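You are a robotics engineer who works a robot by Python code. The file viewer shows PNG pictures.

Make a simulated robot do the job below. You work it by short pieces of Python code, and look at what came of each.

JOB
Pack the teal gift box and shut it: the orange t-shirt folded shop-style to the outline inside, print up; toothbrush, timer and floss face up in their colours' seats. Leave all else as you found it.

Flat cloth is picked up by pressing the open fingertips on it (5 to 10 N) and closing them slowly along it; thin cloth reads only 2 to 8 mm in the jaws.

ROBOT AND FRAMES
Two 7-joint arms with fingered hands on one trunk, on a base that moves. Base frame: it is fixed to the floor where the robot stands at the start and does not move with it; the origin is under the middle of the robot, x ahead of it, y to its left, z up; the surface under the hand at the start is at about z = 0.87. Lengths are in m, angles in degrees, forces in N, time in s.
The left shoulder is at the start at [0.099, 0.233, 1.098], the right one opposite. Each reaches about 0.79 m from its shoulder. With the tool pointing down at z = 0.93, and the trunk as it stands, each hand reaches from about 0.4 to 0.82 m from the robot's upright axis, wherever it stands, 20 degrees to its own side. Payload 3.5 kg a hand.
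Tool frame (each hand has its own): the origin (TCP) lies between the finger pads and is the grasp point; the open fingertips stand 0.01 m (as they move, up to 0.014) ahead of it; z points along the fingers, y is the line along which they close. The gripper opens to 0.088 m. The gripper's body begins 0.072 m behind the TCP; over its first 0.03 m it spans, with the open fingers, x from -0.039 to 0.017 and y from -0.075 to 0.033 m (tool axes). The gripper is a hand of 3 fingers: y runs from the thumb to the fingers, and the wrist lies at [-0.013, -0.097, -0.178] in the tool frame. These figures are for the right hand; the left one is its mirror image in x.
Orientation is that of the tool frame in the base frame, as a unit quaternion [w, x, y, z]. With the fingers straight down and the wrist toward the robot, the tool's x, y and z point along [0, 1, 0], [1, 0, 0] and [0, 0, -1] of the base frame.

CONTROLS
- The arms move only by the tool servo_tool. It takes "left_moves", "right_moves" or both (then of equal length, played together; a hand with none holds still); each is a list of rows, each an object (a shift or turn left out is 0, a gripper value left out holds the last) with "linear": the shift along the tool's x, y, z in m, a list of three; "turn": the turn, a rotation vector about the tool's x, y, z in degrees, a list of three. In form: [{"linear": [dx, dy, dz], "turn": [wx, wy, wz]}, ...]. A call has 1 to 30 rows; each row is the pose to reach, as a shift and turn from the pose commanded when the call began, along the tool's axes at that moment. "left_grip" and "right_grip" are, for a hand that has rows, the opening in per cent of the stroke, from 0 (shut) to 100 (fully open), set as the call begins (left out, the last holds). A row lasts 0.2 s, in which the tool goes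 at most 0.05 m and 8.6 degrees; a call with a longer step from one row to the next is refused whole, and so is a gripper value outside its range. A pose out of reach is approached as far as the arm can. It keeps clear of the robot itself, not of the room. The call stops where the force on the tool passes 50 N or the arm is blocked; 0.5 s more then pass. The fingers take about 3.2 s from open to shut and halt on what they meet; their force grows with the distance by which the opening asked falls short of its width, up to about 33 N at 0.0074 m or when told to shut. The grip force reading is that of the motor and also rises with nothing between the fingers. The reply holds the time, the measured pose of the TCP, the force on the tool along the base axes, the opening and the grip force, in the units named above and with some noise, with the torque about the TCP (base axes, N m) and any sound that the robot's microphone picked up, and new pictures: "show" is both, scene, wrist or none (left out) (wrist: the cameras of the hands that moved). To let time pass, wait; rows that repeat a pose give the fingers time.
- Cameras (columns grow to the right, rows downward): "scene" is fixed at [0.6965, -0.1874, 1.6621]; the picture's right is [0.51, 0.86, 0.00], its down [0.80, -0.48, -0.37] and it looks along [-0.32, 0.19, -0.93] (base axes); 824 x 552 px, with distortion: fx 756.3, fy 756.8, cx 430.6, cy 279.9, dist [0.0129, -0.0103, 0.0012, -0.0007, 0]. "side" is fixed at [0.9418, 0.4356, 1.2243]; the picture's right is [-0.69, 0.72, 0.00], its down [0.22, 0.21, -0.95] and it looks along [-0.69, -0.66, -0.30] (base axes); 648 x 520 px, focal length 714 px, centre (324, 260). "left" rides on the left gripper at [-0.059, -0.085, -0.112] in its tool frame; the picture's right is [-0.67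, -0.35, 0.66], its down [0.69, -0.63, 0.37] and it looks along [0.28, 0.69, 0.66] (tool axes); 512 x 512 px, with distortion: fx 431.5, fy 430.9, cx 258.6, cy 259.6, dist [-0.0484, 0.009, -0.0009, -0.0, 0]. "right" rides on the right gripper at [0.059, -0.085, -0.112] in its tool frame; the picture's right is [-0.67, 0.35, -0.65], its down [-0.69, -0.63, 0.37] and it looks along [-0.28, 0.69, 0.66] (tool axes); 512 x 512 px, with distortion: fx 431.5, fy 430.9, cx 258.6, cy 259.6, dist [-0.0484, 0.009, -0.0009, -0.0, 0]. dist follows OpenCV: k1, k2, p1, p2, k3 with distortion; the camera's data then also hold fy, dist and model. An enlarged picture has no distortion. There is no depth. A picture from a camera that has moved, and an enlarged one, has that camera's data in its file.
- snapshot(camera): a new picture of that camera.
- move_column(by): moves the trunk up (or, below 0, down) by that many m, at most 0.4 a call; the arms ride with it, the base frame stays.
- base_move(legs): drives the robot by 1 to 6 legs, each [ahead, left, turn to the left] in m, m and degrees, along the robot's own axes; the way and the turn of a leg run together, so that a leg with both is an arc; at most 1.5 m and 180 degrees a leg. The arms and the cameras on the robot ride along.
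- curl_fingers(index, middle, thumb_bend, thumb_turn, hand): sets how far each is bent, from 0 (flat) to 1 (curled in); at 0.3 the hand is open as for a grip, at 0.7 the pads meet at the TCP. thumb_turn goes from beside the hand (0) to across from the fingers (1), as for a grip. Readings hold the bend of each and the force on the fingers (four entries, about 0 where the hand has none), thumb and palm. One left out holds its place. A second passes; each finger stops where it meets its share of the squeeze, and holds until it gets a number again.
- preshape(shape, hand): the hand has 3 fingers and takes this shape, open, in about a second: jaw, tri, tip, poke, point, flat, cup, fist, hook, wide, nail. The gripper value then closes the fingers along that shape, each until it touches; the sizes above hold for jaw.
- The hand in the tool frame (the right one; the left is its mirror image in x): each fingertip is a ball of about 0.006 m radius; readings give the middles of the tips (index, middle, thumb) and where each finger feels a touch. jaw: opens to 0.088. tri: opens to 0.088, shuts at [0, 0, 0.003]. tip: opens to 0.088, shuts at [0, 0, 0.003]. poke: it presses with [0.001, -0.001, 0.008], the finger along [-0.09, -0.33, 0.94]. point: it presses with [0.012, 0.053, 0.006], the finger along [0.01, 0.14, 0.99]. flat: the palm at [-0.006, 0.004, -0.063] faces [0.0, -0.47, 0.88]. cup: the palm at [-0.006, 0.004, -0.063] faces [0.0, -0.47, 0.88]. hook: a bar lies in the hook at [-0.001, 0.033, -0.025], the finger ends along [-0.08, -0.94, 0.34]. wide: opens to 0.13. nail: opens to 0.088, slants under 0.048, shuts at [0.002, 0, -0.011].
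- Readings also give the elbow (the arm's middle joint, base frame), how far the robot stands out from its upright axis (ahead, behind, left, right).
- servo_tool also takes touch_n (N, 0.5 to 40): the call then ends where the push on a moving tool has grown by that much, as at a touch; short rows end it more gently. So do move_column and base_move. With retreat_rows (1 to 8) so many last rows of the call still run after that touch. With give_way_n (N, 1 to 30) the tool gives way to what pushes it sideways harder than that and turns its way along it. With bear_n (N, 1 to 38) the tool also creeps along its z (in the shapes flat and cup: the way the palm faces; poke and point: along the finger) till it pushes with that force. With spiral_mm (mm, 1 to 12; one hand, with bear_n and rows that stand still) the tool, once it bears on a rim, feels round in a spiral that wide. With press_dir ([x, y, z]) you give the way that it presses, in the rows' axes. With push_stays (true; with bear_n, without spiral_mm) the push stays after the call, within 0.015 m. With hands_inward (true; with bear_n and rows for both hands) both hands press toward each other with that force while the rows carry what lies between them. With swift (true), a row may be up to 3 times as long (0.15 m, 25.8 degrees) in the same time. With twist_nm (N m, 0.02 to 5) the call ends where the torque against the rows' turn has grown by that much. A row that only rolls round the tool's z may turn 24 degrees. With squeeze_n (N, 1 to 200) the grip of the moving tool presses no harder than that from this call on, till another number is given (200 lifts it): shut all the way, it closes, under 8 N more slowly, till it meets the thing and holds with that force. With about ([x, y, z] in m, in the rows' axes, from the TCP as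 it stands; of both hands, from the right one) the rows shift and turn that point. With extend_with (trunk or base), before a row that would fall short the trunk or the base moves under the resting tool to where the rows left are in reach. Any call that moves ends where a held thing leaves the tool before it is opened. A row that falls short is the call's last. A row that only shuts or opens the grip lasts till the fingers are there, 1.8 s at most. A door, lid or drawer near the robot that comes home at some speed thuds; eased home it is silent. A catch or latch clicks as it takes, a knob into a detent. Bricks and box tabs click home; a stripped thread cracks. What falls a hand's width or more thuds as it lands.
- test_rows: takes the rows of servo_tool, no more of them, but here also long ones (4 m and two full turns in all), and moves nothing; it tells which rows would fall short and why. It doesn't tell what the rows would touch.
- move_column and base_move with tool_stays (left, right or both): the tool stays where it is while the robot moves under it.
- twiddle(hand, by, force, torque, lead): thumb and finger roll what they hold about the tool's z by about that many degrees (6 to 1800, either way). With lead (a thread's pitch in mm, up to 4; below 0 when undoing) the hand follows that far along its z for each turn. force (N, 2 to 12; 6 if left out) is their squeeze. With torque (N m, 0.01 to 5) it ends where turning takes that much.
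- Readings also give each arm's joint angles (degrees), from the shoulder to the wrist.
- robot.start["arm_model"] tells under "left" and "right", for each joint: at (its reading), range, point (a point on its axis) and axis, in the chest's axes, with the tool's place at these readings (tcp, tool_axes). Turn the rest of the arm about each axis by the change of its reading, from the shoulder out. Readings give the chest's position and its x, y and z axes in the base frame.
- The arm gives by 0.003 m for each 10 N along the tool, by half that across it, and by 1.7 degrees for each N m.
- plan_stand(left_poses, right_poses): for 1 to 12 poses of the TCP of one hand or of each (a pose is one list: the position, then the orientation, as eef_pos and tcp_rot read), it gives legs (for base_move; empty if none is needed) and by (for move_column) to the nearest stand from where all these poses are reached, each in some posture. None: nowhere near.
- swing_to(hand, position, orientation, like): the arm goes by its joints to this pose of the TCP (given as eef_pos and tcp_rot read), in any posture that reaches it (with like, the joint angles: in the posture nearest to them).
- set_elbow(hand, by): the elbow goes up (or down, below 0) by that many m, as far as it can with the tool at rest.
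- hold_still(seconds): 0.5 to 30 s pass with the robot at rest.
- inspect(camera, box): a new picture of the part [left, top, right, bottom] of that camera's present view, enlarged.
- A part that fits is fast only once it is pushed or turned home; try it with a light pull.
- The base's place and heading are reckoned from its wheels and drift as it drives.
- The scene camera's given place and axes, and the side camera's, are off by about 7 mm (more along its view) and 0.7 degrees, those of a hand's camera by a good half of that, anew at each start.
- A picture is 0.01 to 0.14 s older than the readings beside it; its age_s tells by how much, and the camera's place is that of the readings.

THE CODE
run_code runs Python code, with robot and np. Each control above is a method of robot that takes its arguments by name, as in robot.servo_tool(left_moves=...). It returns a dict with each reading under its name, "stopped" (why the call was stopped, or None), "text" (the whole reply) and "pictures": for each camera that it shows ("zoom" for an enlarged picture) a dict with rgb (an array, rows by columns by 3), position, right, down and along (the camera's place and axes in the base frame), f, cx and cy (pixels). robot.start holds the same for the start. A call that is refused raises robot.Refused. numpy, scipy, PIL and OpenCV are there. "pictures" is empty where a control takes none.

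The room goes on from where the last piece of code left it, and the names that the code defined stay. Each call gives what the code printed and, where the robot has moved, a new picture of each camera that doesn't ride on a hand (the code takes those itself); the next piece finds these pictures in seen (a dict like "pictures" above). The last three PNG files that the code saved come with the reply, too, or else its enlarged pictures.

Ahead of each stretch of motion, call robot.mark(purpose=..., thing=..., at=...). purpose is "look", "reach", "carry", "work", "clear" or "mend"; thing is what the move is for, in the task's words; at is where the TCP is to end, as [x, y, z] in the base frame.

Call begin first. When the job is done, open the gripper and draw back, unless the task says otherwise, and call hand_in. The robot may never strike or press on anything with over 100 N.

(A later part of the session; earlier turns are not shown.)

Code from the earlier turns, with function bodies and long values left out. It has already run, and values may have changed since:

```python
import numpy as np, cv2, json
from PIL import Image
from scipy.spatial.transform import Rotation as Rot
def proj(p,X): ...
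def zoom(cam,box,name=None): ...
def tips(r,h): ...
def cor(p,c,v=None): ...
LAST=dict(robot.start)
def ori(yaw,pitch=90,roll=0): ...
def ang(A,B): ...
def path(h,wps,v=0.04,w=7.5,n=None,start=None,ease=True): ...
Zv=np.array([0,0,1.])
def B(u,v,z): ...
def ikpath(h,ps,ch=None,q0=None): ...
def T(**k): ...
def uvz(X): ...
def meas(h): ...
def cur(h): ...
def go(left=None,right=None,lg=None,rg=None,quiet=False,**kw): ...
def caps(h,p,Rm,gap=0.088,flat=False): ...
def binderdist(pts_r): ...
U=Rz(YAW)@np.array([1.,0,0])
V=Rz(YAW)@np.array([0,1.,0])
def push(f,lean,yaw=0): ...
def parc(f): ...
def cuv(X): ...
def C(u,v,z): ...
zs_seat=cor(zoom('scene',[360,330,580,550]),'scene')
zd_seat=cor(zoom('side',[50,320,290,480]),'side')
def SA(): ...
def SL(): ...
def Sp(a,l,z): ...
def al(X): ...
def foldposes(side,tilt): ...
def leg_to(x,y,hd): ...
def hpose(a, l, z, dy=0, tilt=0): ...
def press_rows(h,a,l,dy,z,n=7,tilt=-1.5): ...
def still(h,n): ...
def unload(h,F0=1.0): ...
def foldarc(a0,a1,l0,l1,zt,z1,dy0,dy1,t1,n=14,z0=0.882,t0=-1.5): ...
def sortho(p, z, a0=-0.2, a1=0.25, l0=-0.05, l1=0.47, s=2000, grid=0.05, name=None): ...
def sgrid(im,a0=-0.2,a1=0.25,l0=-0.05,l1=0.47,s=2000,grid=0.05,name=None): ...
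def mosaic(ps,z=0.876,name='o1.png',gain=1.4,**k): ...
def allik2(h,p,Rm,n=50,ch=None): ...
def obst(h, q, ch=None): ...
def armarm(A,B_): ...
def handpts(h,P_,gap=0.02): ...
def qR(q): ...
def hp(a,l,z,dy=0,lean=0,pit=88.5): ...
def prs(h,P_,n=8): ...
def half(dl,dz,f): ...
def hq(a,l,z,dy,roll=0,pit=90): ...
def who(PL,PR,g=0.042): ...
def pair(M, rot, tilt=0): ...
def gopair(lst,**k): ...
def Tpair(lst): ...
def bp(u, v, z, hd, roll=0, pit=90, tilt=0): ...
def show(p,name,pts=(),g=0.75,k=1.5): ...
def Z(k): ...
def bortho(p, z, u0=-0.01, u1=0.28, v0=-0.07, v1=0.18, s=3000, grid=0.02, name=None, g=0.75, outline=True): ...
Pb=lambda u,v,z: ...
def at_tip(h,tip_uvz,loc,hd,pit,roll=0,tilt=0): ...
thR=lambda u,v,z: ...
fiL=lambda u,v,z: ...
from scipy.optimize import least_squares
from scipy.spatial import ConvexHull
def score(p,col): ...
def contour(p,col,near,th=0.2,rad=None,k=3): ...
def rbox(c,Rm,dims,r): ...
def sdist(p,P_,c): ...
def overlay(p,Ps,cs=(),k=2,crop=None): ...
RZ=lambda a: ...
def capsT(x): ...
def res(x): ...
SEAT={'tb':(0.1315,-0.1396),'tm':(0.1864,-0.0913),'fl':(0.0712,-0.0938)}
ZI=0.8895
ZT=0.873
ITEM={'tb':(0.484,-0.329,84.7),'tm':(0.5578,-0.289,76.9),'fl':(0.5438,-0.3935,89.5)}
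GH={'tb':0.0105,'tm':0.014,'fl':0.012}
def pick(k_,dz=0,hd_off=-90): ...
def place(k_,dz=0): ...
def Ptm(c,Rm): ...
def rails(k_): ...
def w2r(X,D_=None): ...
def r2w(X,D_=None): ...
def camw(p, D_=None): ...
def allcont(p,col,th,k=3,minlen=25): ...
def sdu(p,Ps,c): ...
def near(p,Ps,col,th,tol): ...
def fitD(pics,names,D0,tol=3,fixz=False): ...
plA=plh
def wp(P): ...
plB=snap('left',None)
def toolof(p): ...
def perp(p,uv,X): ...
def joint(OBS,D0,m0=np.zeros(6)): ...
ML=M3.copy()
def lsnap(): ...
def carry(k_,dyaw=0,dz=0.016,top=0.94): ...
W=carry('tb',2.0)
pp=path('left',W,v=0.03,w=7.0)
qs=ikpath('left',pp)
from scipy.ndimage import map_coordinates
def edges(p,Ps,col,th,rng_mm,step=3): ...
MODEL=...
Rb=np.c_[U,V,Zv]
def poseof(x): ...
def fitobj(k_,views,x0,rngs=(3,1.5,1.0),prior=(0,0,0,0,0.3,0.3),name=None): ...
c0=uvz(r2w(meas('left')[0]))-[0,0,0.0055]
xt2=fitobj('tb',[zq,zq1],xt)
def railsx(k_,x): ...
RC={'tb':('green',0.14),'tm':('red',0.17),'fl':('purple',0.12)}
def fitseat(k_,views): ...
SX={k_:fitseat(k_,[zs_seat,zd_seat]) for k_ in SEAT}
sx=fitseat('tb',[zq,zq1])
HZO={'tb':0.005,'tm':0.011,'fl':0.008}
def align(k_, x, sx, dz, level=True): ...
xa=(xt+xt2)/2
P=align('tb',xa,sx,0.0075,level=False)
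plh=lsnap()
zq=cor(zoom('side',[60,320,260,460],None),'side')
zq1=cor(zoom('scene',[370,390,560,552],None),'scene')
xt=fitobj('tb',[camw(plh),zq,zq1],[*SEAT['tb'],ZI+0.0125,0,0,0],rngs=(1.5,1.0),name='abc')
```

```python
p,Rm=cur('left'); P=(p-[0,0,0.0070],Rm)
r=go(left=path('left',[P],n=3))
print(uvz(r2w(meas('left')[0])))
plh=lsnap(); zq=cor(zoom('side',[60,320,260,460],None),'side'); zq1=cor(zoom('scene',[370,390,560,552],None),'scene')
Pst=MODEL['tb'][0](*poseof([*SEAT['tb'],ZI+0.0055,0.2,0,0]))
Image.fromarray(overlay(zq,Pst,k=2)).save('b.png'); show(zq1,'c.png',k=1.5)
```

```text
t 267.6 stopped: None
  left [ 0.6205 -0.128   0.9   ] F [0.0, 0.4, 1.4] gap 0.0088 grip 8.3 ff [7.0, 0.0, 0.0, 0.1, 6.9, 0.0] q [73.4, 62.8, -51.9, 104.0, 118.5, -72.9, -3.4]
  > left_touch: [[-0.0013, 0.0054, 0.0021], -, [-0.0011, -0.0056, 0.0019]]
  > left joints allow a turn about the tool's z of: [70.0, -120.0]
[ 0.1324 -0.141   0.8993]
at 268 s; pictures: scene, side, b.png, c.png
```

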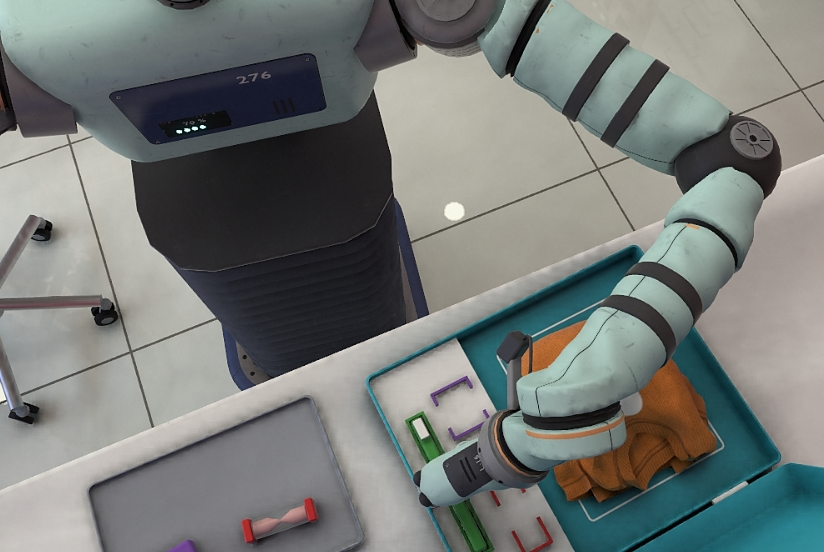

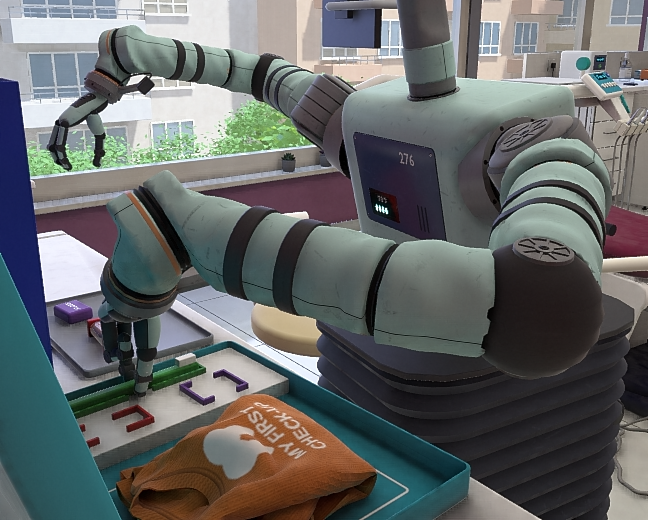

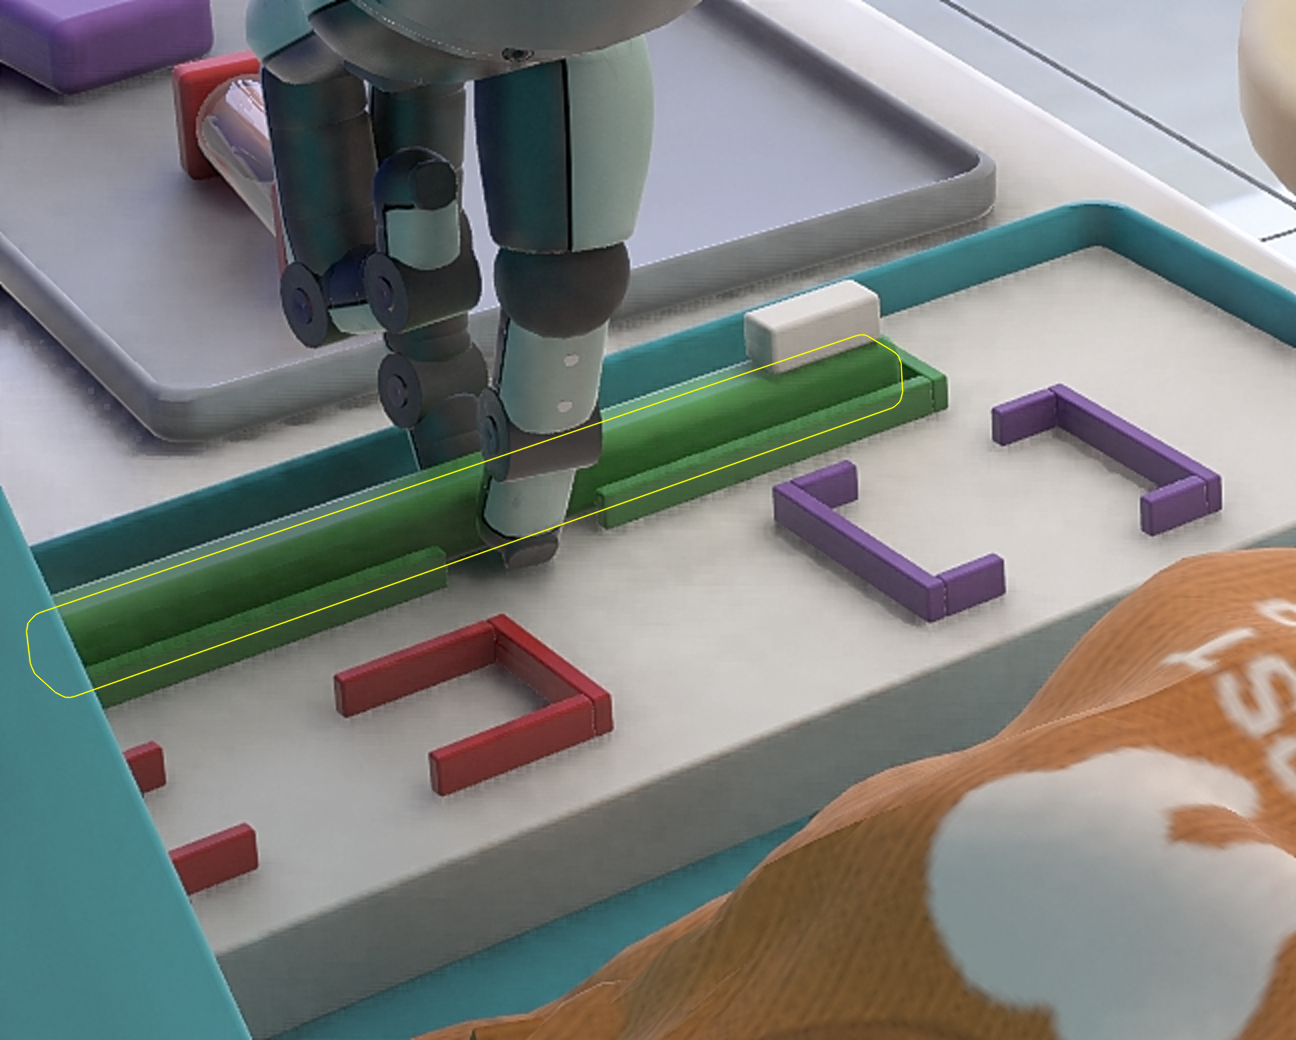

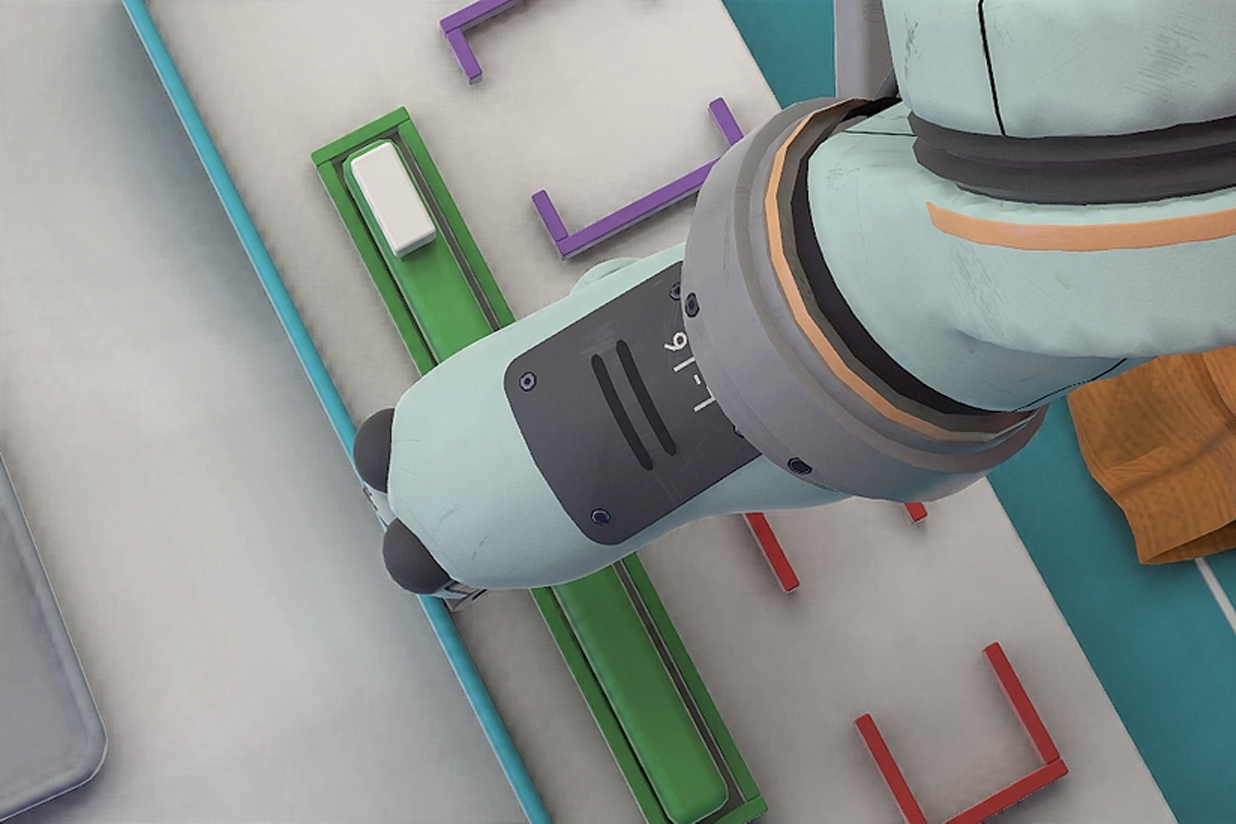

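```python
Zw=lambda x,y,z,a: np.r_[uvz(np.array([x,y,z])),a+4.2,0,0]
ztn=cor(zoom('scene',[160,450,340,552],None),'scene'); zun=cor(zoom('side',[45,280,145,365],None),'side')
vs=[ztn,zun,camw(cor(plA,'left',ML))]
xm=fitobj('tm',vs,Zw(0.5578,-0.289,ZT+0.011,76.9),rngs=(1.5,1.0),prior=(0,0,0,0,5,5),name='ab')
xf=fitobj('fl',vs+[camw(cor(plB,'left',ML))],Zw(0.5438,-0.3935,ZT+0.008,89.5),rngs=(1.5,1.0),prior=(0,0,0,0,5,5))
ITEM['tm']=(*B(*xm[:3])[:2],xm[3]-4.2); ITEM['fl']=(*B(*xf[:3])[:2],xf[3]-4.2); print(ITEM)
robot.mark(purpose='clear',thing='toothbrush',at=[float(x) for x in cur('left')[0]+[0,0,0.03]])
r=go(left=still('left',1),lg=18)
p,Rm=cur('left')
r=go(left=path('left',[(p+[0,0,0.016],Rm)],n=2,ease=False),quiet=True)
zq1=cor(zoom('scene',[370,390,560,552],'c.png'),'scene')
```

```text
tm uvz [ 0.0871 -0.3014  0.8844] yaw,pitch,roll [80.93 -0.03  0.  ] med 0.13 [136, 66, 39]
fl uvz [ 0.0796 -0.407   0.8808] yaw,pitch,roll [93.64  1.73  0.02] med 0.19 [87, 153, 34, 104]
{'tb': (0.484, -0.329, 84.7), 'tm': (np.float64(0.559338051573222), np.float64(-0.2884779191474538), np.float64(76.73348206521884)), 'fl': (np.float64(0.5440399513001903), np.float64(-0.39325342793265283), np.float64(89.43893028087918))}
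t 268.8 stopped: None
  left [ 0.6206 -0.1279  0.9002] F [0.0, 0.5, 1.8] gap 0.0134 grip 0.0 ff [0.2, 0.0, 0.1, 0.0, 0.3, 0.1] q [73.4, 62.8, -51.9, 103.9, 118.5, -72.9, -3.4]
  > left joints allow a turn about the tool's z of: [70.0, -120.0]
at 270 s; pictures: scene, side, a.png, b.png, c.png
```

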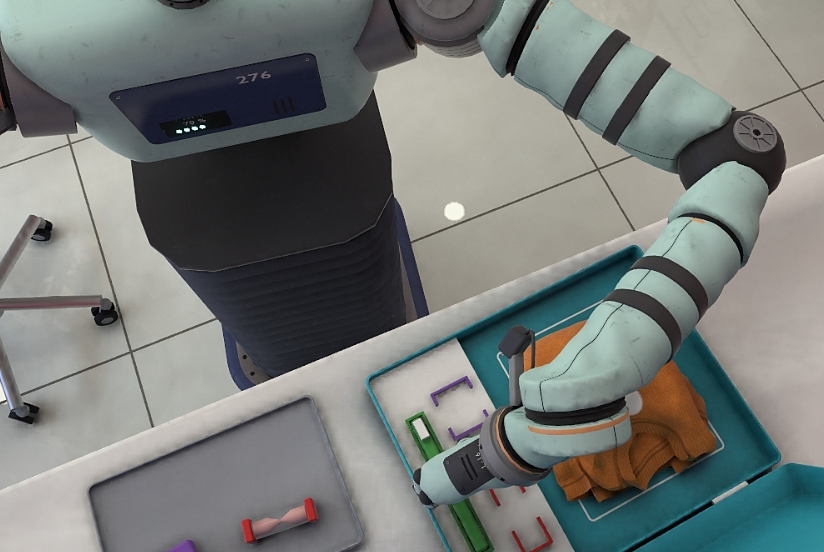

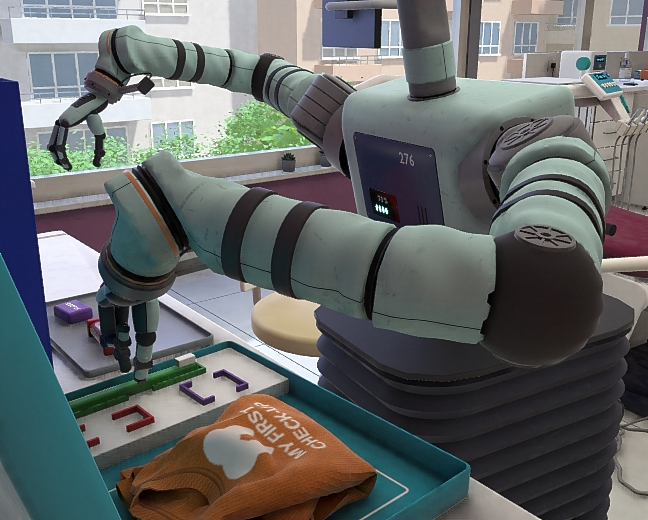

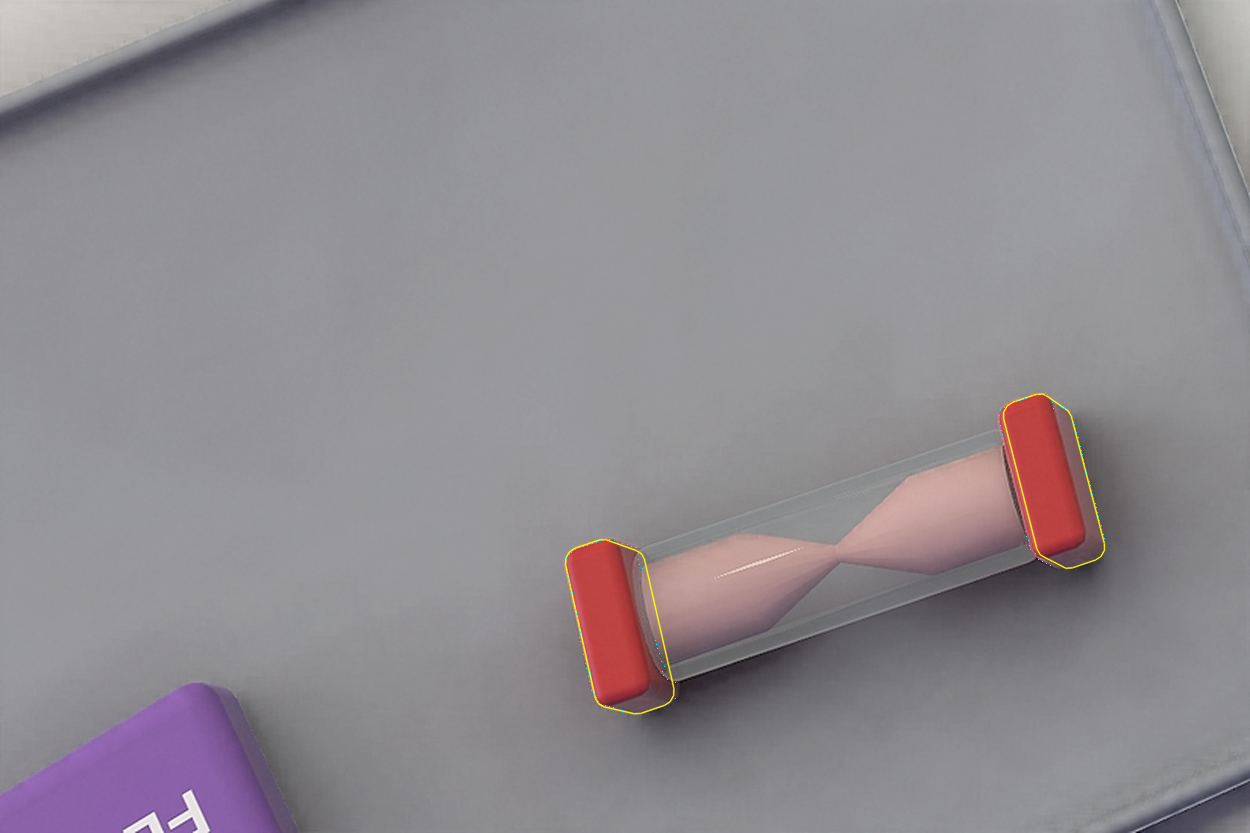

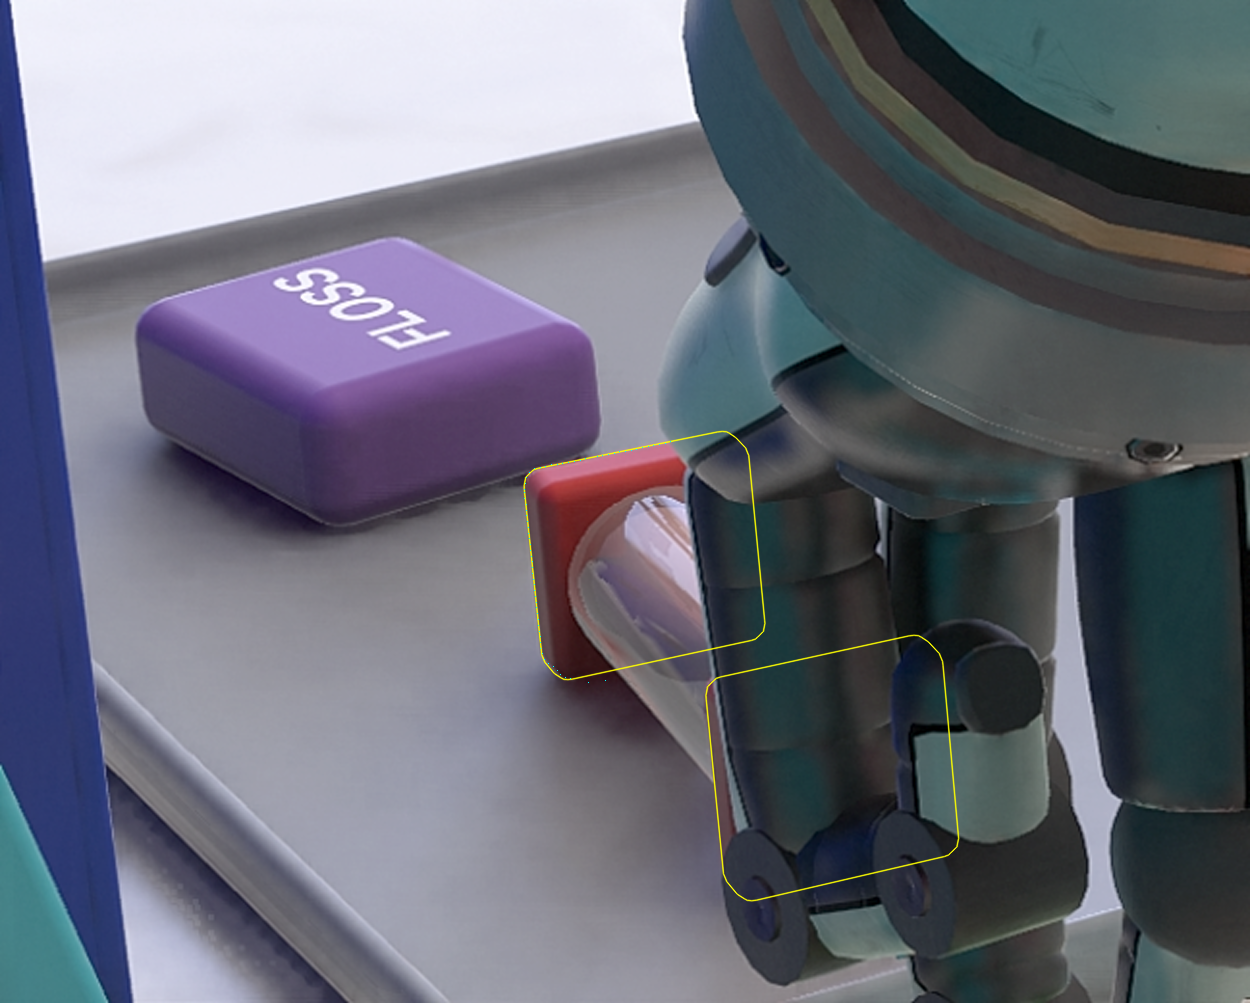

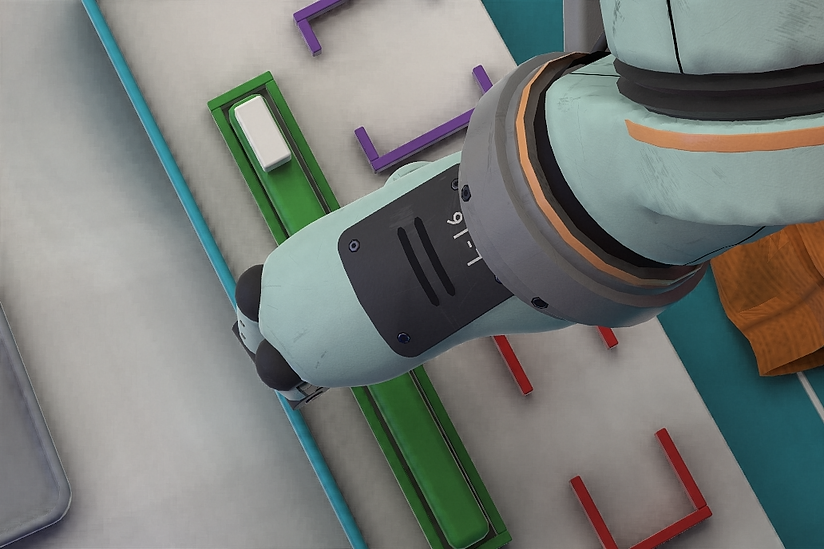

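```python
GH['tm']=0.0137
P=wp(pick('tm')); P=(P[0]+P[1]@np.array([0,0.0008,0]),P[1])
p,Rm=cur('left')
W=[(p+[-0.008,0,0.014],ori(-88,90)),(np.array([0.578,-0.175,0.945]),ori(-58,90)),(np.array([0.562,-0.25,0.942]),ori(-24,90)),(P[0]+[0,0.002,0.036],P[1]),(P[0]+[0,0,0.02],P[1])]
pp=path('left',W,v=0.03,w=7.5)+path('left',[P],n=3,start=W[-1])
qs=ikpath('left',pp); print(len(pp),T(left=pp),[float(binderdist([(c[1],c[2]) for c in caps('left',*x,0.034)])) for x in pp])
robot.mark(purpose='reach',thing='timer',at=[float(x) for x in P[0]])
r=go(left=pp,lg=37)
print(r2w(meas('left')[0]),[r2w(t).round(4) for t in tips(LAST,'left')])
plh=lsnap(); Ptm0=Ptm(*poseof(xm))
Image.fromarray(overlay(camw(plh),Ptm0,k=2.4)).save('a.png')
zq=cor(zoom('side',[50,270,170,370],None),'side')
show(zq,'b.png',[r2w(t) for t in tips(LAST,'left')],k=2)
zq1=cor(zoom('scene',[370,390,560,552],'c.png'),'scene')
```

```text
16 every row is in reach [0.038, 0.041, 0.042, 0.042, 0.043, 0.043, 0.044, 0.044, 0.044, 0.042, 0.037, 0.036, 0.036, 0.036, 0.036, 0.036]
t 273.2 stopped: None
  left [ 0.5643 -0.284   0.8872] F [1.0, 0.8, 0.8] gap 0.031 grip 0.0 ff [0.0, 0.1, 0.0, 0.1, 0.1, 0.0] q [104.2, 30.7, -83.2, 103.4, 88.6, -104.8, 135.3]
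  > left joints allow a turn about the tool's z of: [170.0, -50.0]
[ 0.5599 -0.2877  0.8865] [array([ 0.5806, -0.2936,  0.8833]), array([ 0.5593, -0.2808,  0.9267]), array([ 0.5376, -0.2824,  0.884 ])]
at 273 s; pictures: scene, side, a.png, b.png, c.png
```

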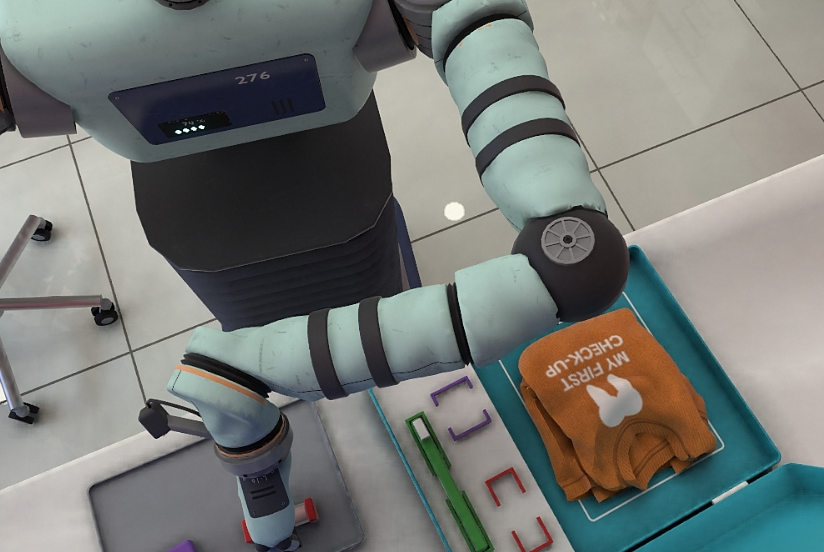

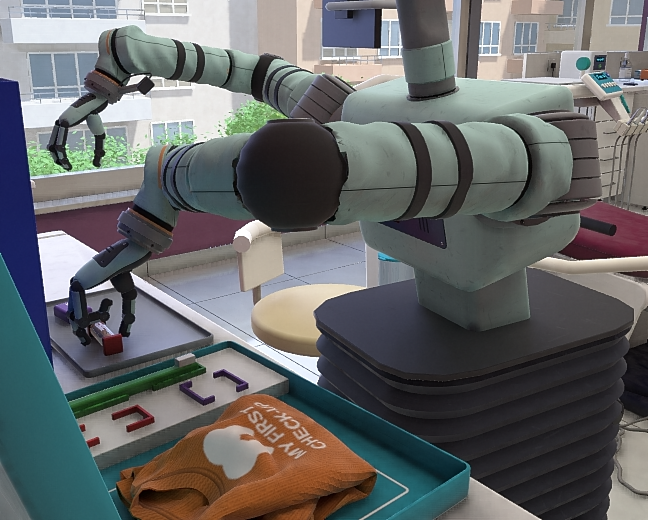

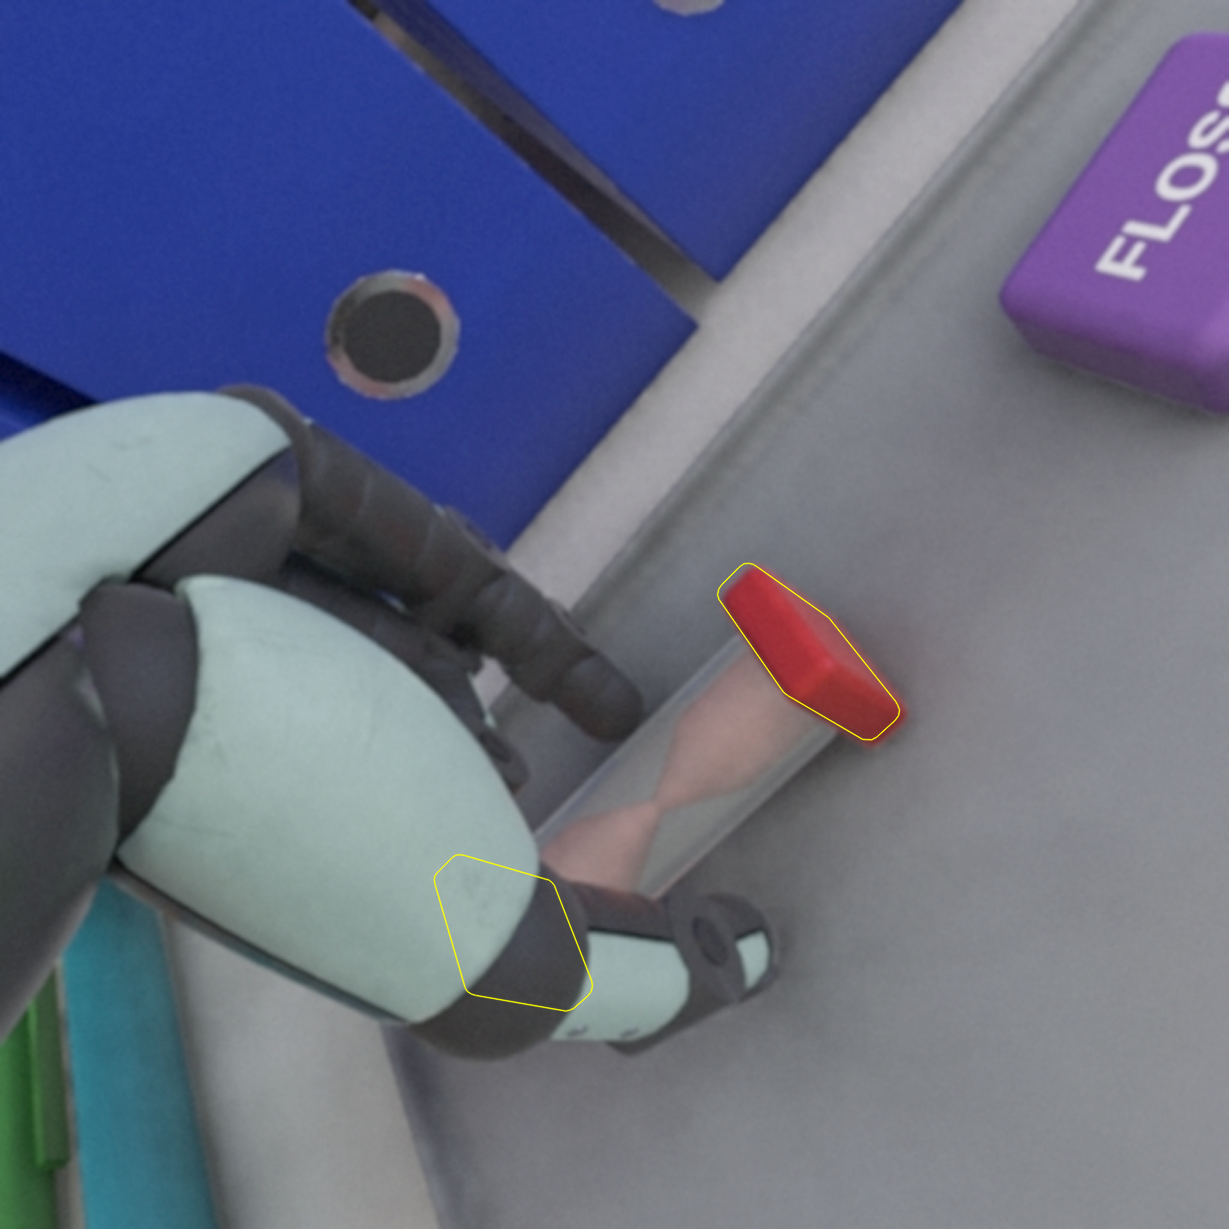

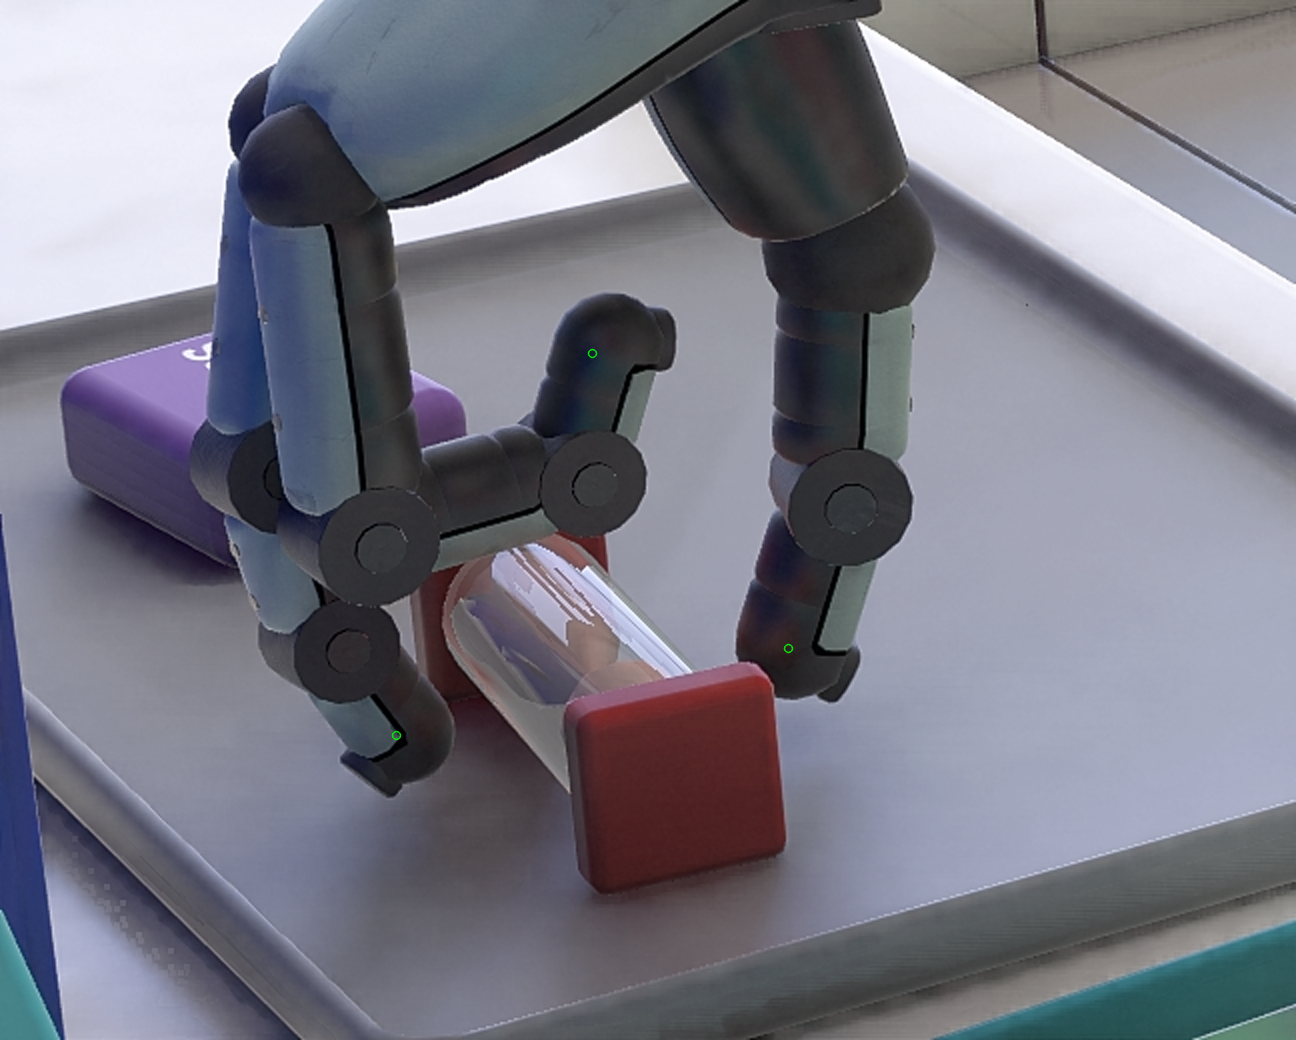

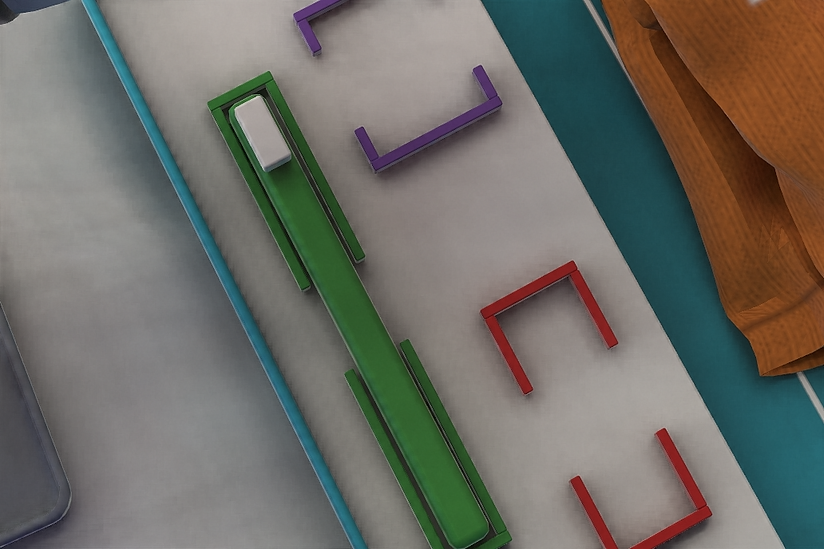

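```python
r=go(left=still('left',1),lg=0,squeeze_n=8)
print([r2w(t).round(4) for t in tips(LAST,'left')])
plh=lsnap(); zq=cor(zoom('side',[50,270,170,370],None),'side'); ztn=cor(zoom('scene',[160,450,340,552],None),'scene')
xm2=fitobj('tm',[camw(plh),zq,ztn],xm,rngs=(2.5,1.5,1.0),prior=(0,0,0,0,.2,.2),name='abc')
```

```text
t 274.7 stopped: None
  left [ 0.5641 -0.2841  0.8874] F [1.0, 0.8, 0.9] gap 0.0141 grip 7.4 ff [6.9, 0.0, 0.0, 0.0, 6.9, 0.0] q [104.2, 30.7, -83.2, 103.4, 88.6, -104.7, 135.3]
  > left_touch: [[-0.0015, 0.0086, 0.0029], -, [-0.0004, -0.0097, 0.001]]
  > left joints allow a turn about the tool's z of: [170.0, -50.0]
[array([ 0.5715, -0.2919,  0.8823]), array([ 0.5586, -0.2814,  0.9304]), array([ 0.5459, -0.2846,  0.8846])]
tm uvz [ 0.0861 -0.3018  0.8848] yaw,pitch,roll [78.52 -1.34  1.18] med 0.17 [72, 110, 98]
at 275 s; pictures: scene, side, a.png, b.png, c.png
```

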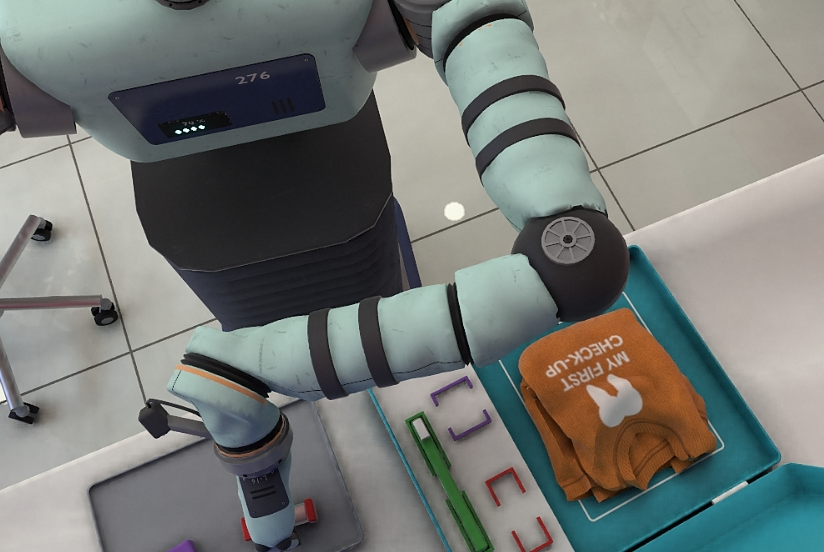

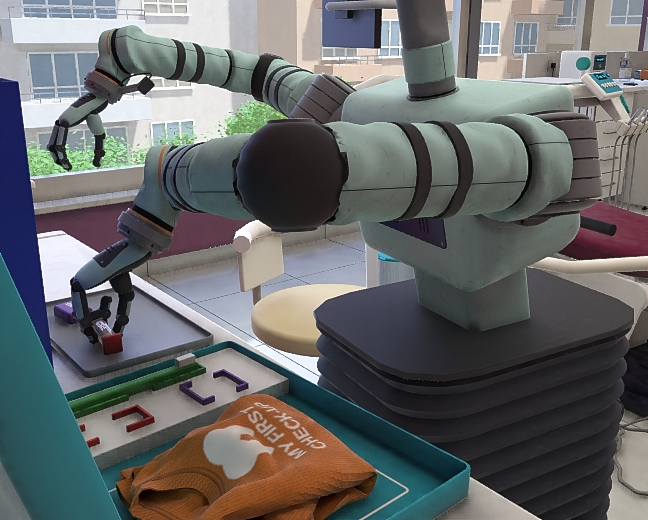

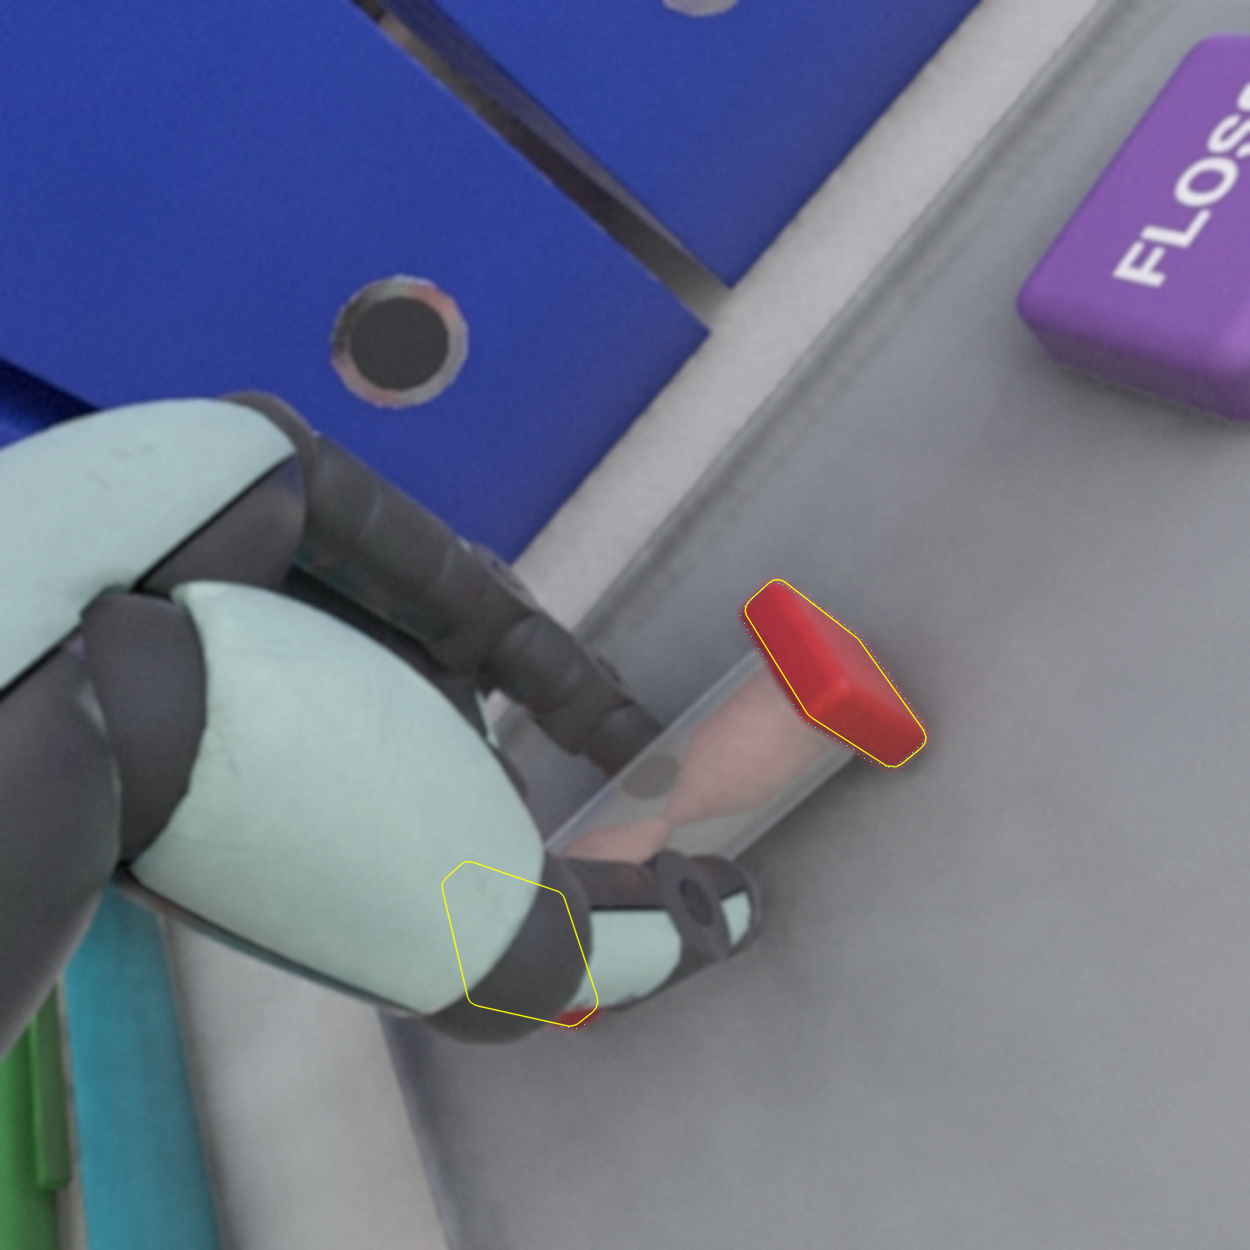

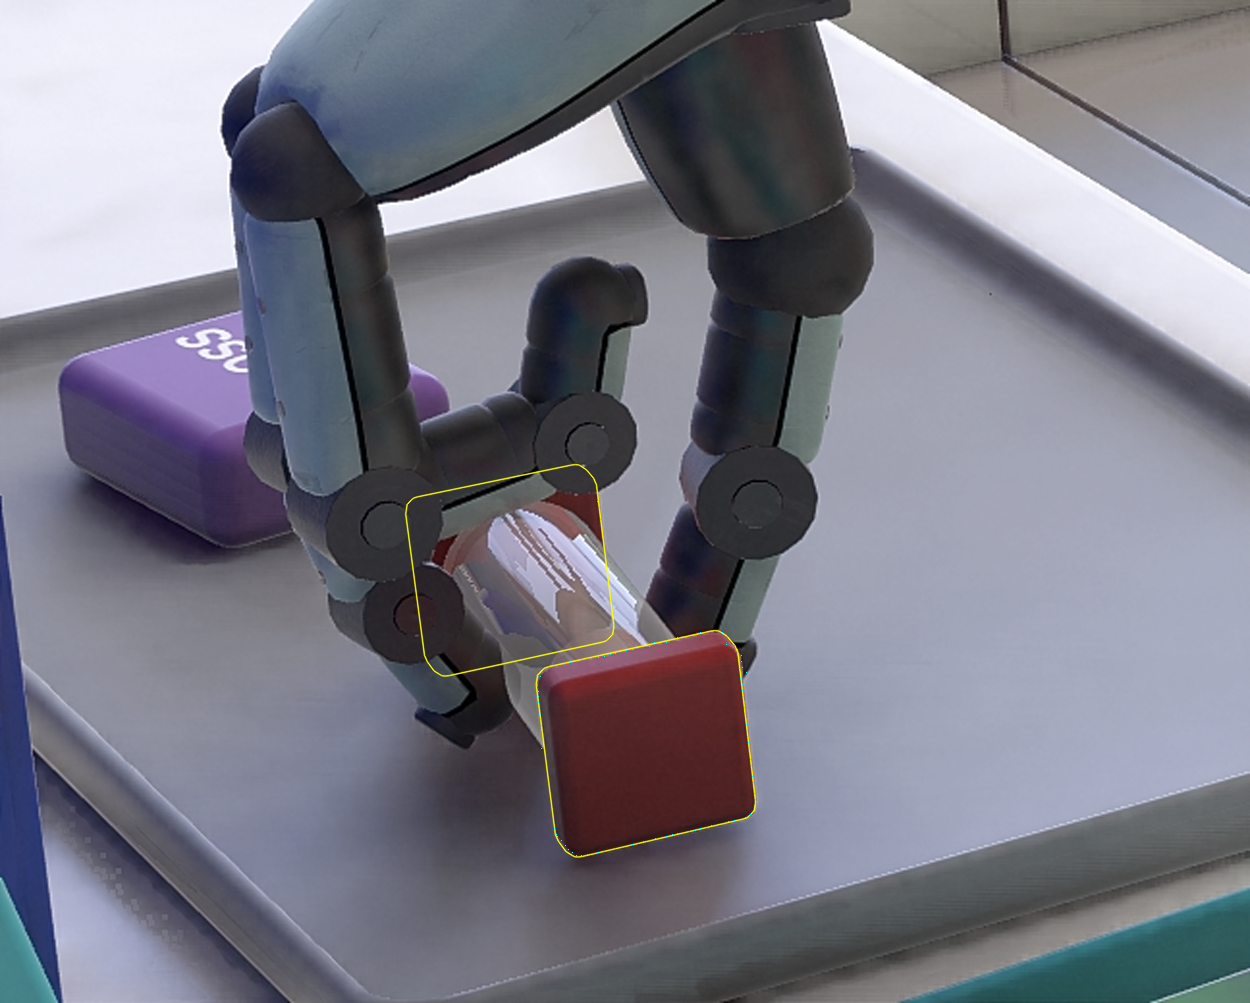

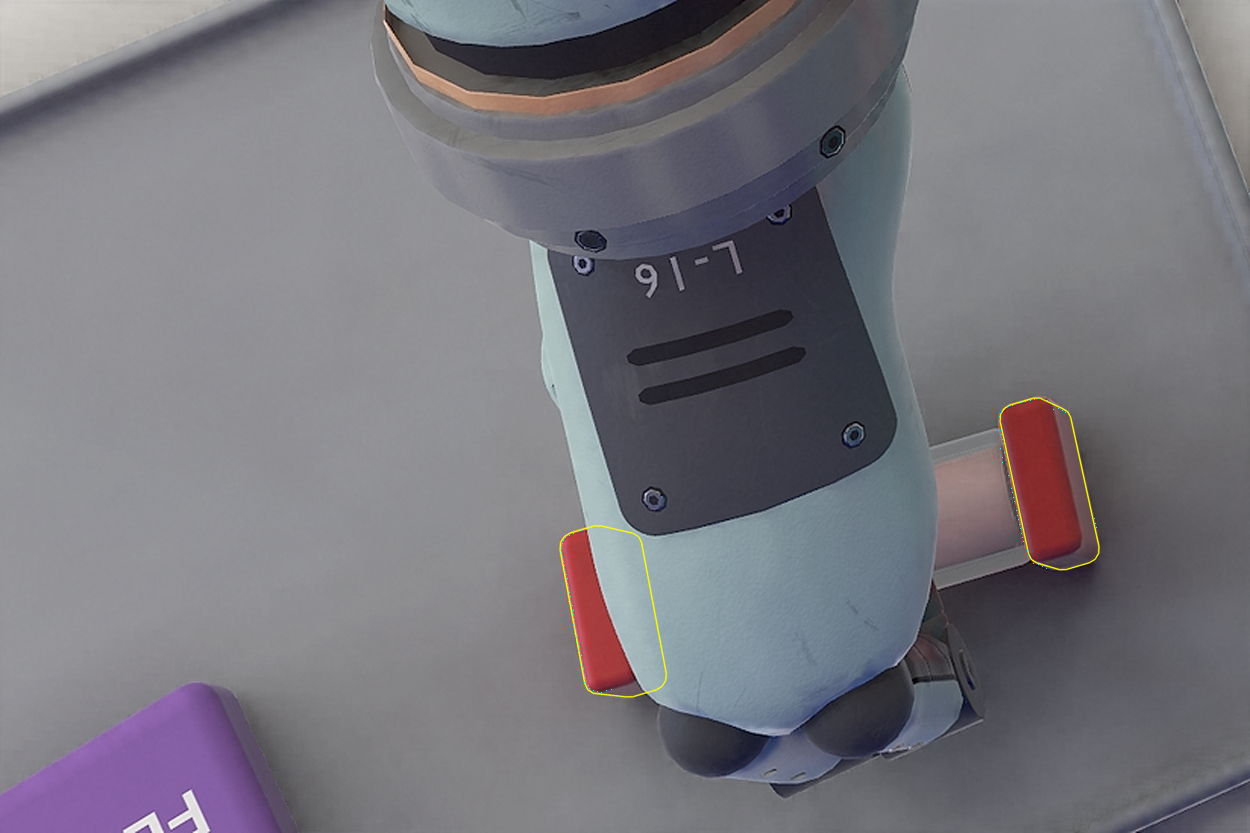

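```python
p,Rm=cur('left')
Pe=align('tm',xm2,SX['tm'],0.016,level=False); h1=np.degrees(np.arctan2(Pe[1][1,1],Pe[1][0,1])); print(uvz(r2w(Pe[0])),h1)
W=[(p+[0,0,0.018],Rm),(np.array([0.560,-0.262,0.932]),ori(-20,90)),(np.array([0.566,-0.20,0.946]),ori(-42,90)),(np.array([0.602,-0.128,0.95]),ori(-68,90)),(np.array([0.655,-0.09,0.947]),ori(-86,90)),(Pe[0]+[-0.003,0,0.014],Pe[1]),Pe]
pp=path('left',W,v=0.03,w=7.0)
qs=ikpath('left',pp); print(len(pp),T(left=pp),[float(binderdist([(r2w(c[1]),c[2]) for c in caps('left',*x,0.018)])) for x in pp],min(obst('left',q)['lid'] for q,_ in qs),np.round(qs[-1][0]))
```

```text
[ 0.187  -0.0931  0.9189] -91.59374472477671
15 every row is in reach [0.039, 0.044, 0.047, 0.049, 0.05, 0.051, 0.05, 0.046, 0.043, 0.044, 0.046, 0.052, 0.06, 0.063, 0.063] 0.06 [ 76.  66. -53.  91. 129. -77. -15.]
at 275 s; pictures: scene, side
```

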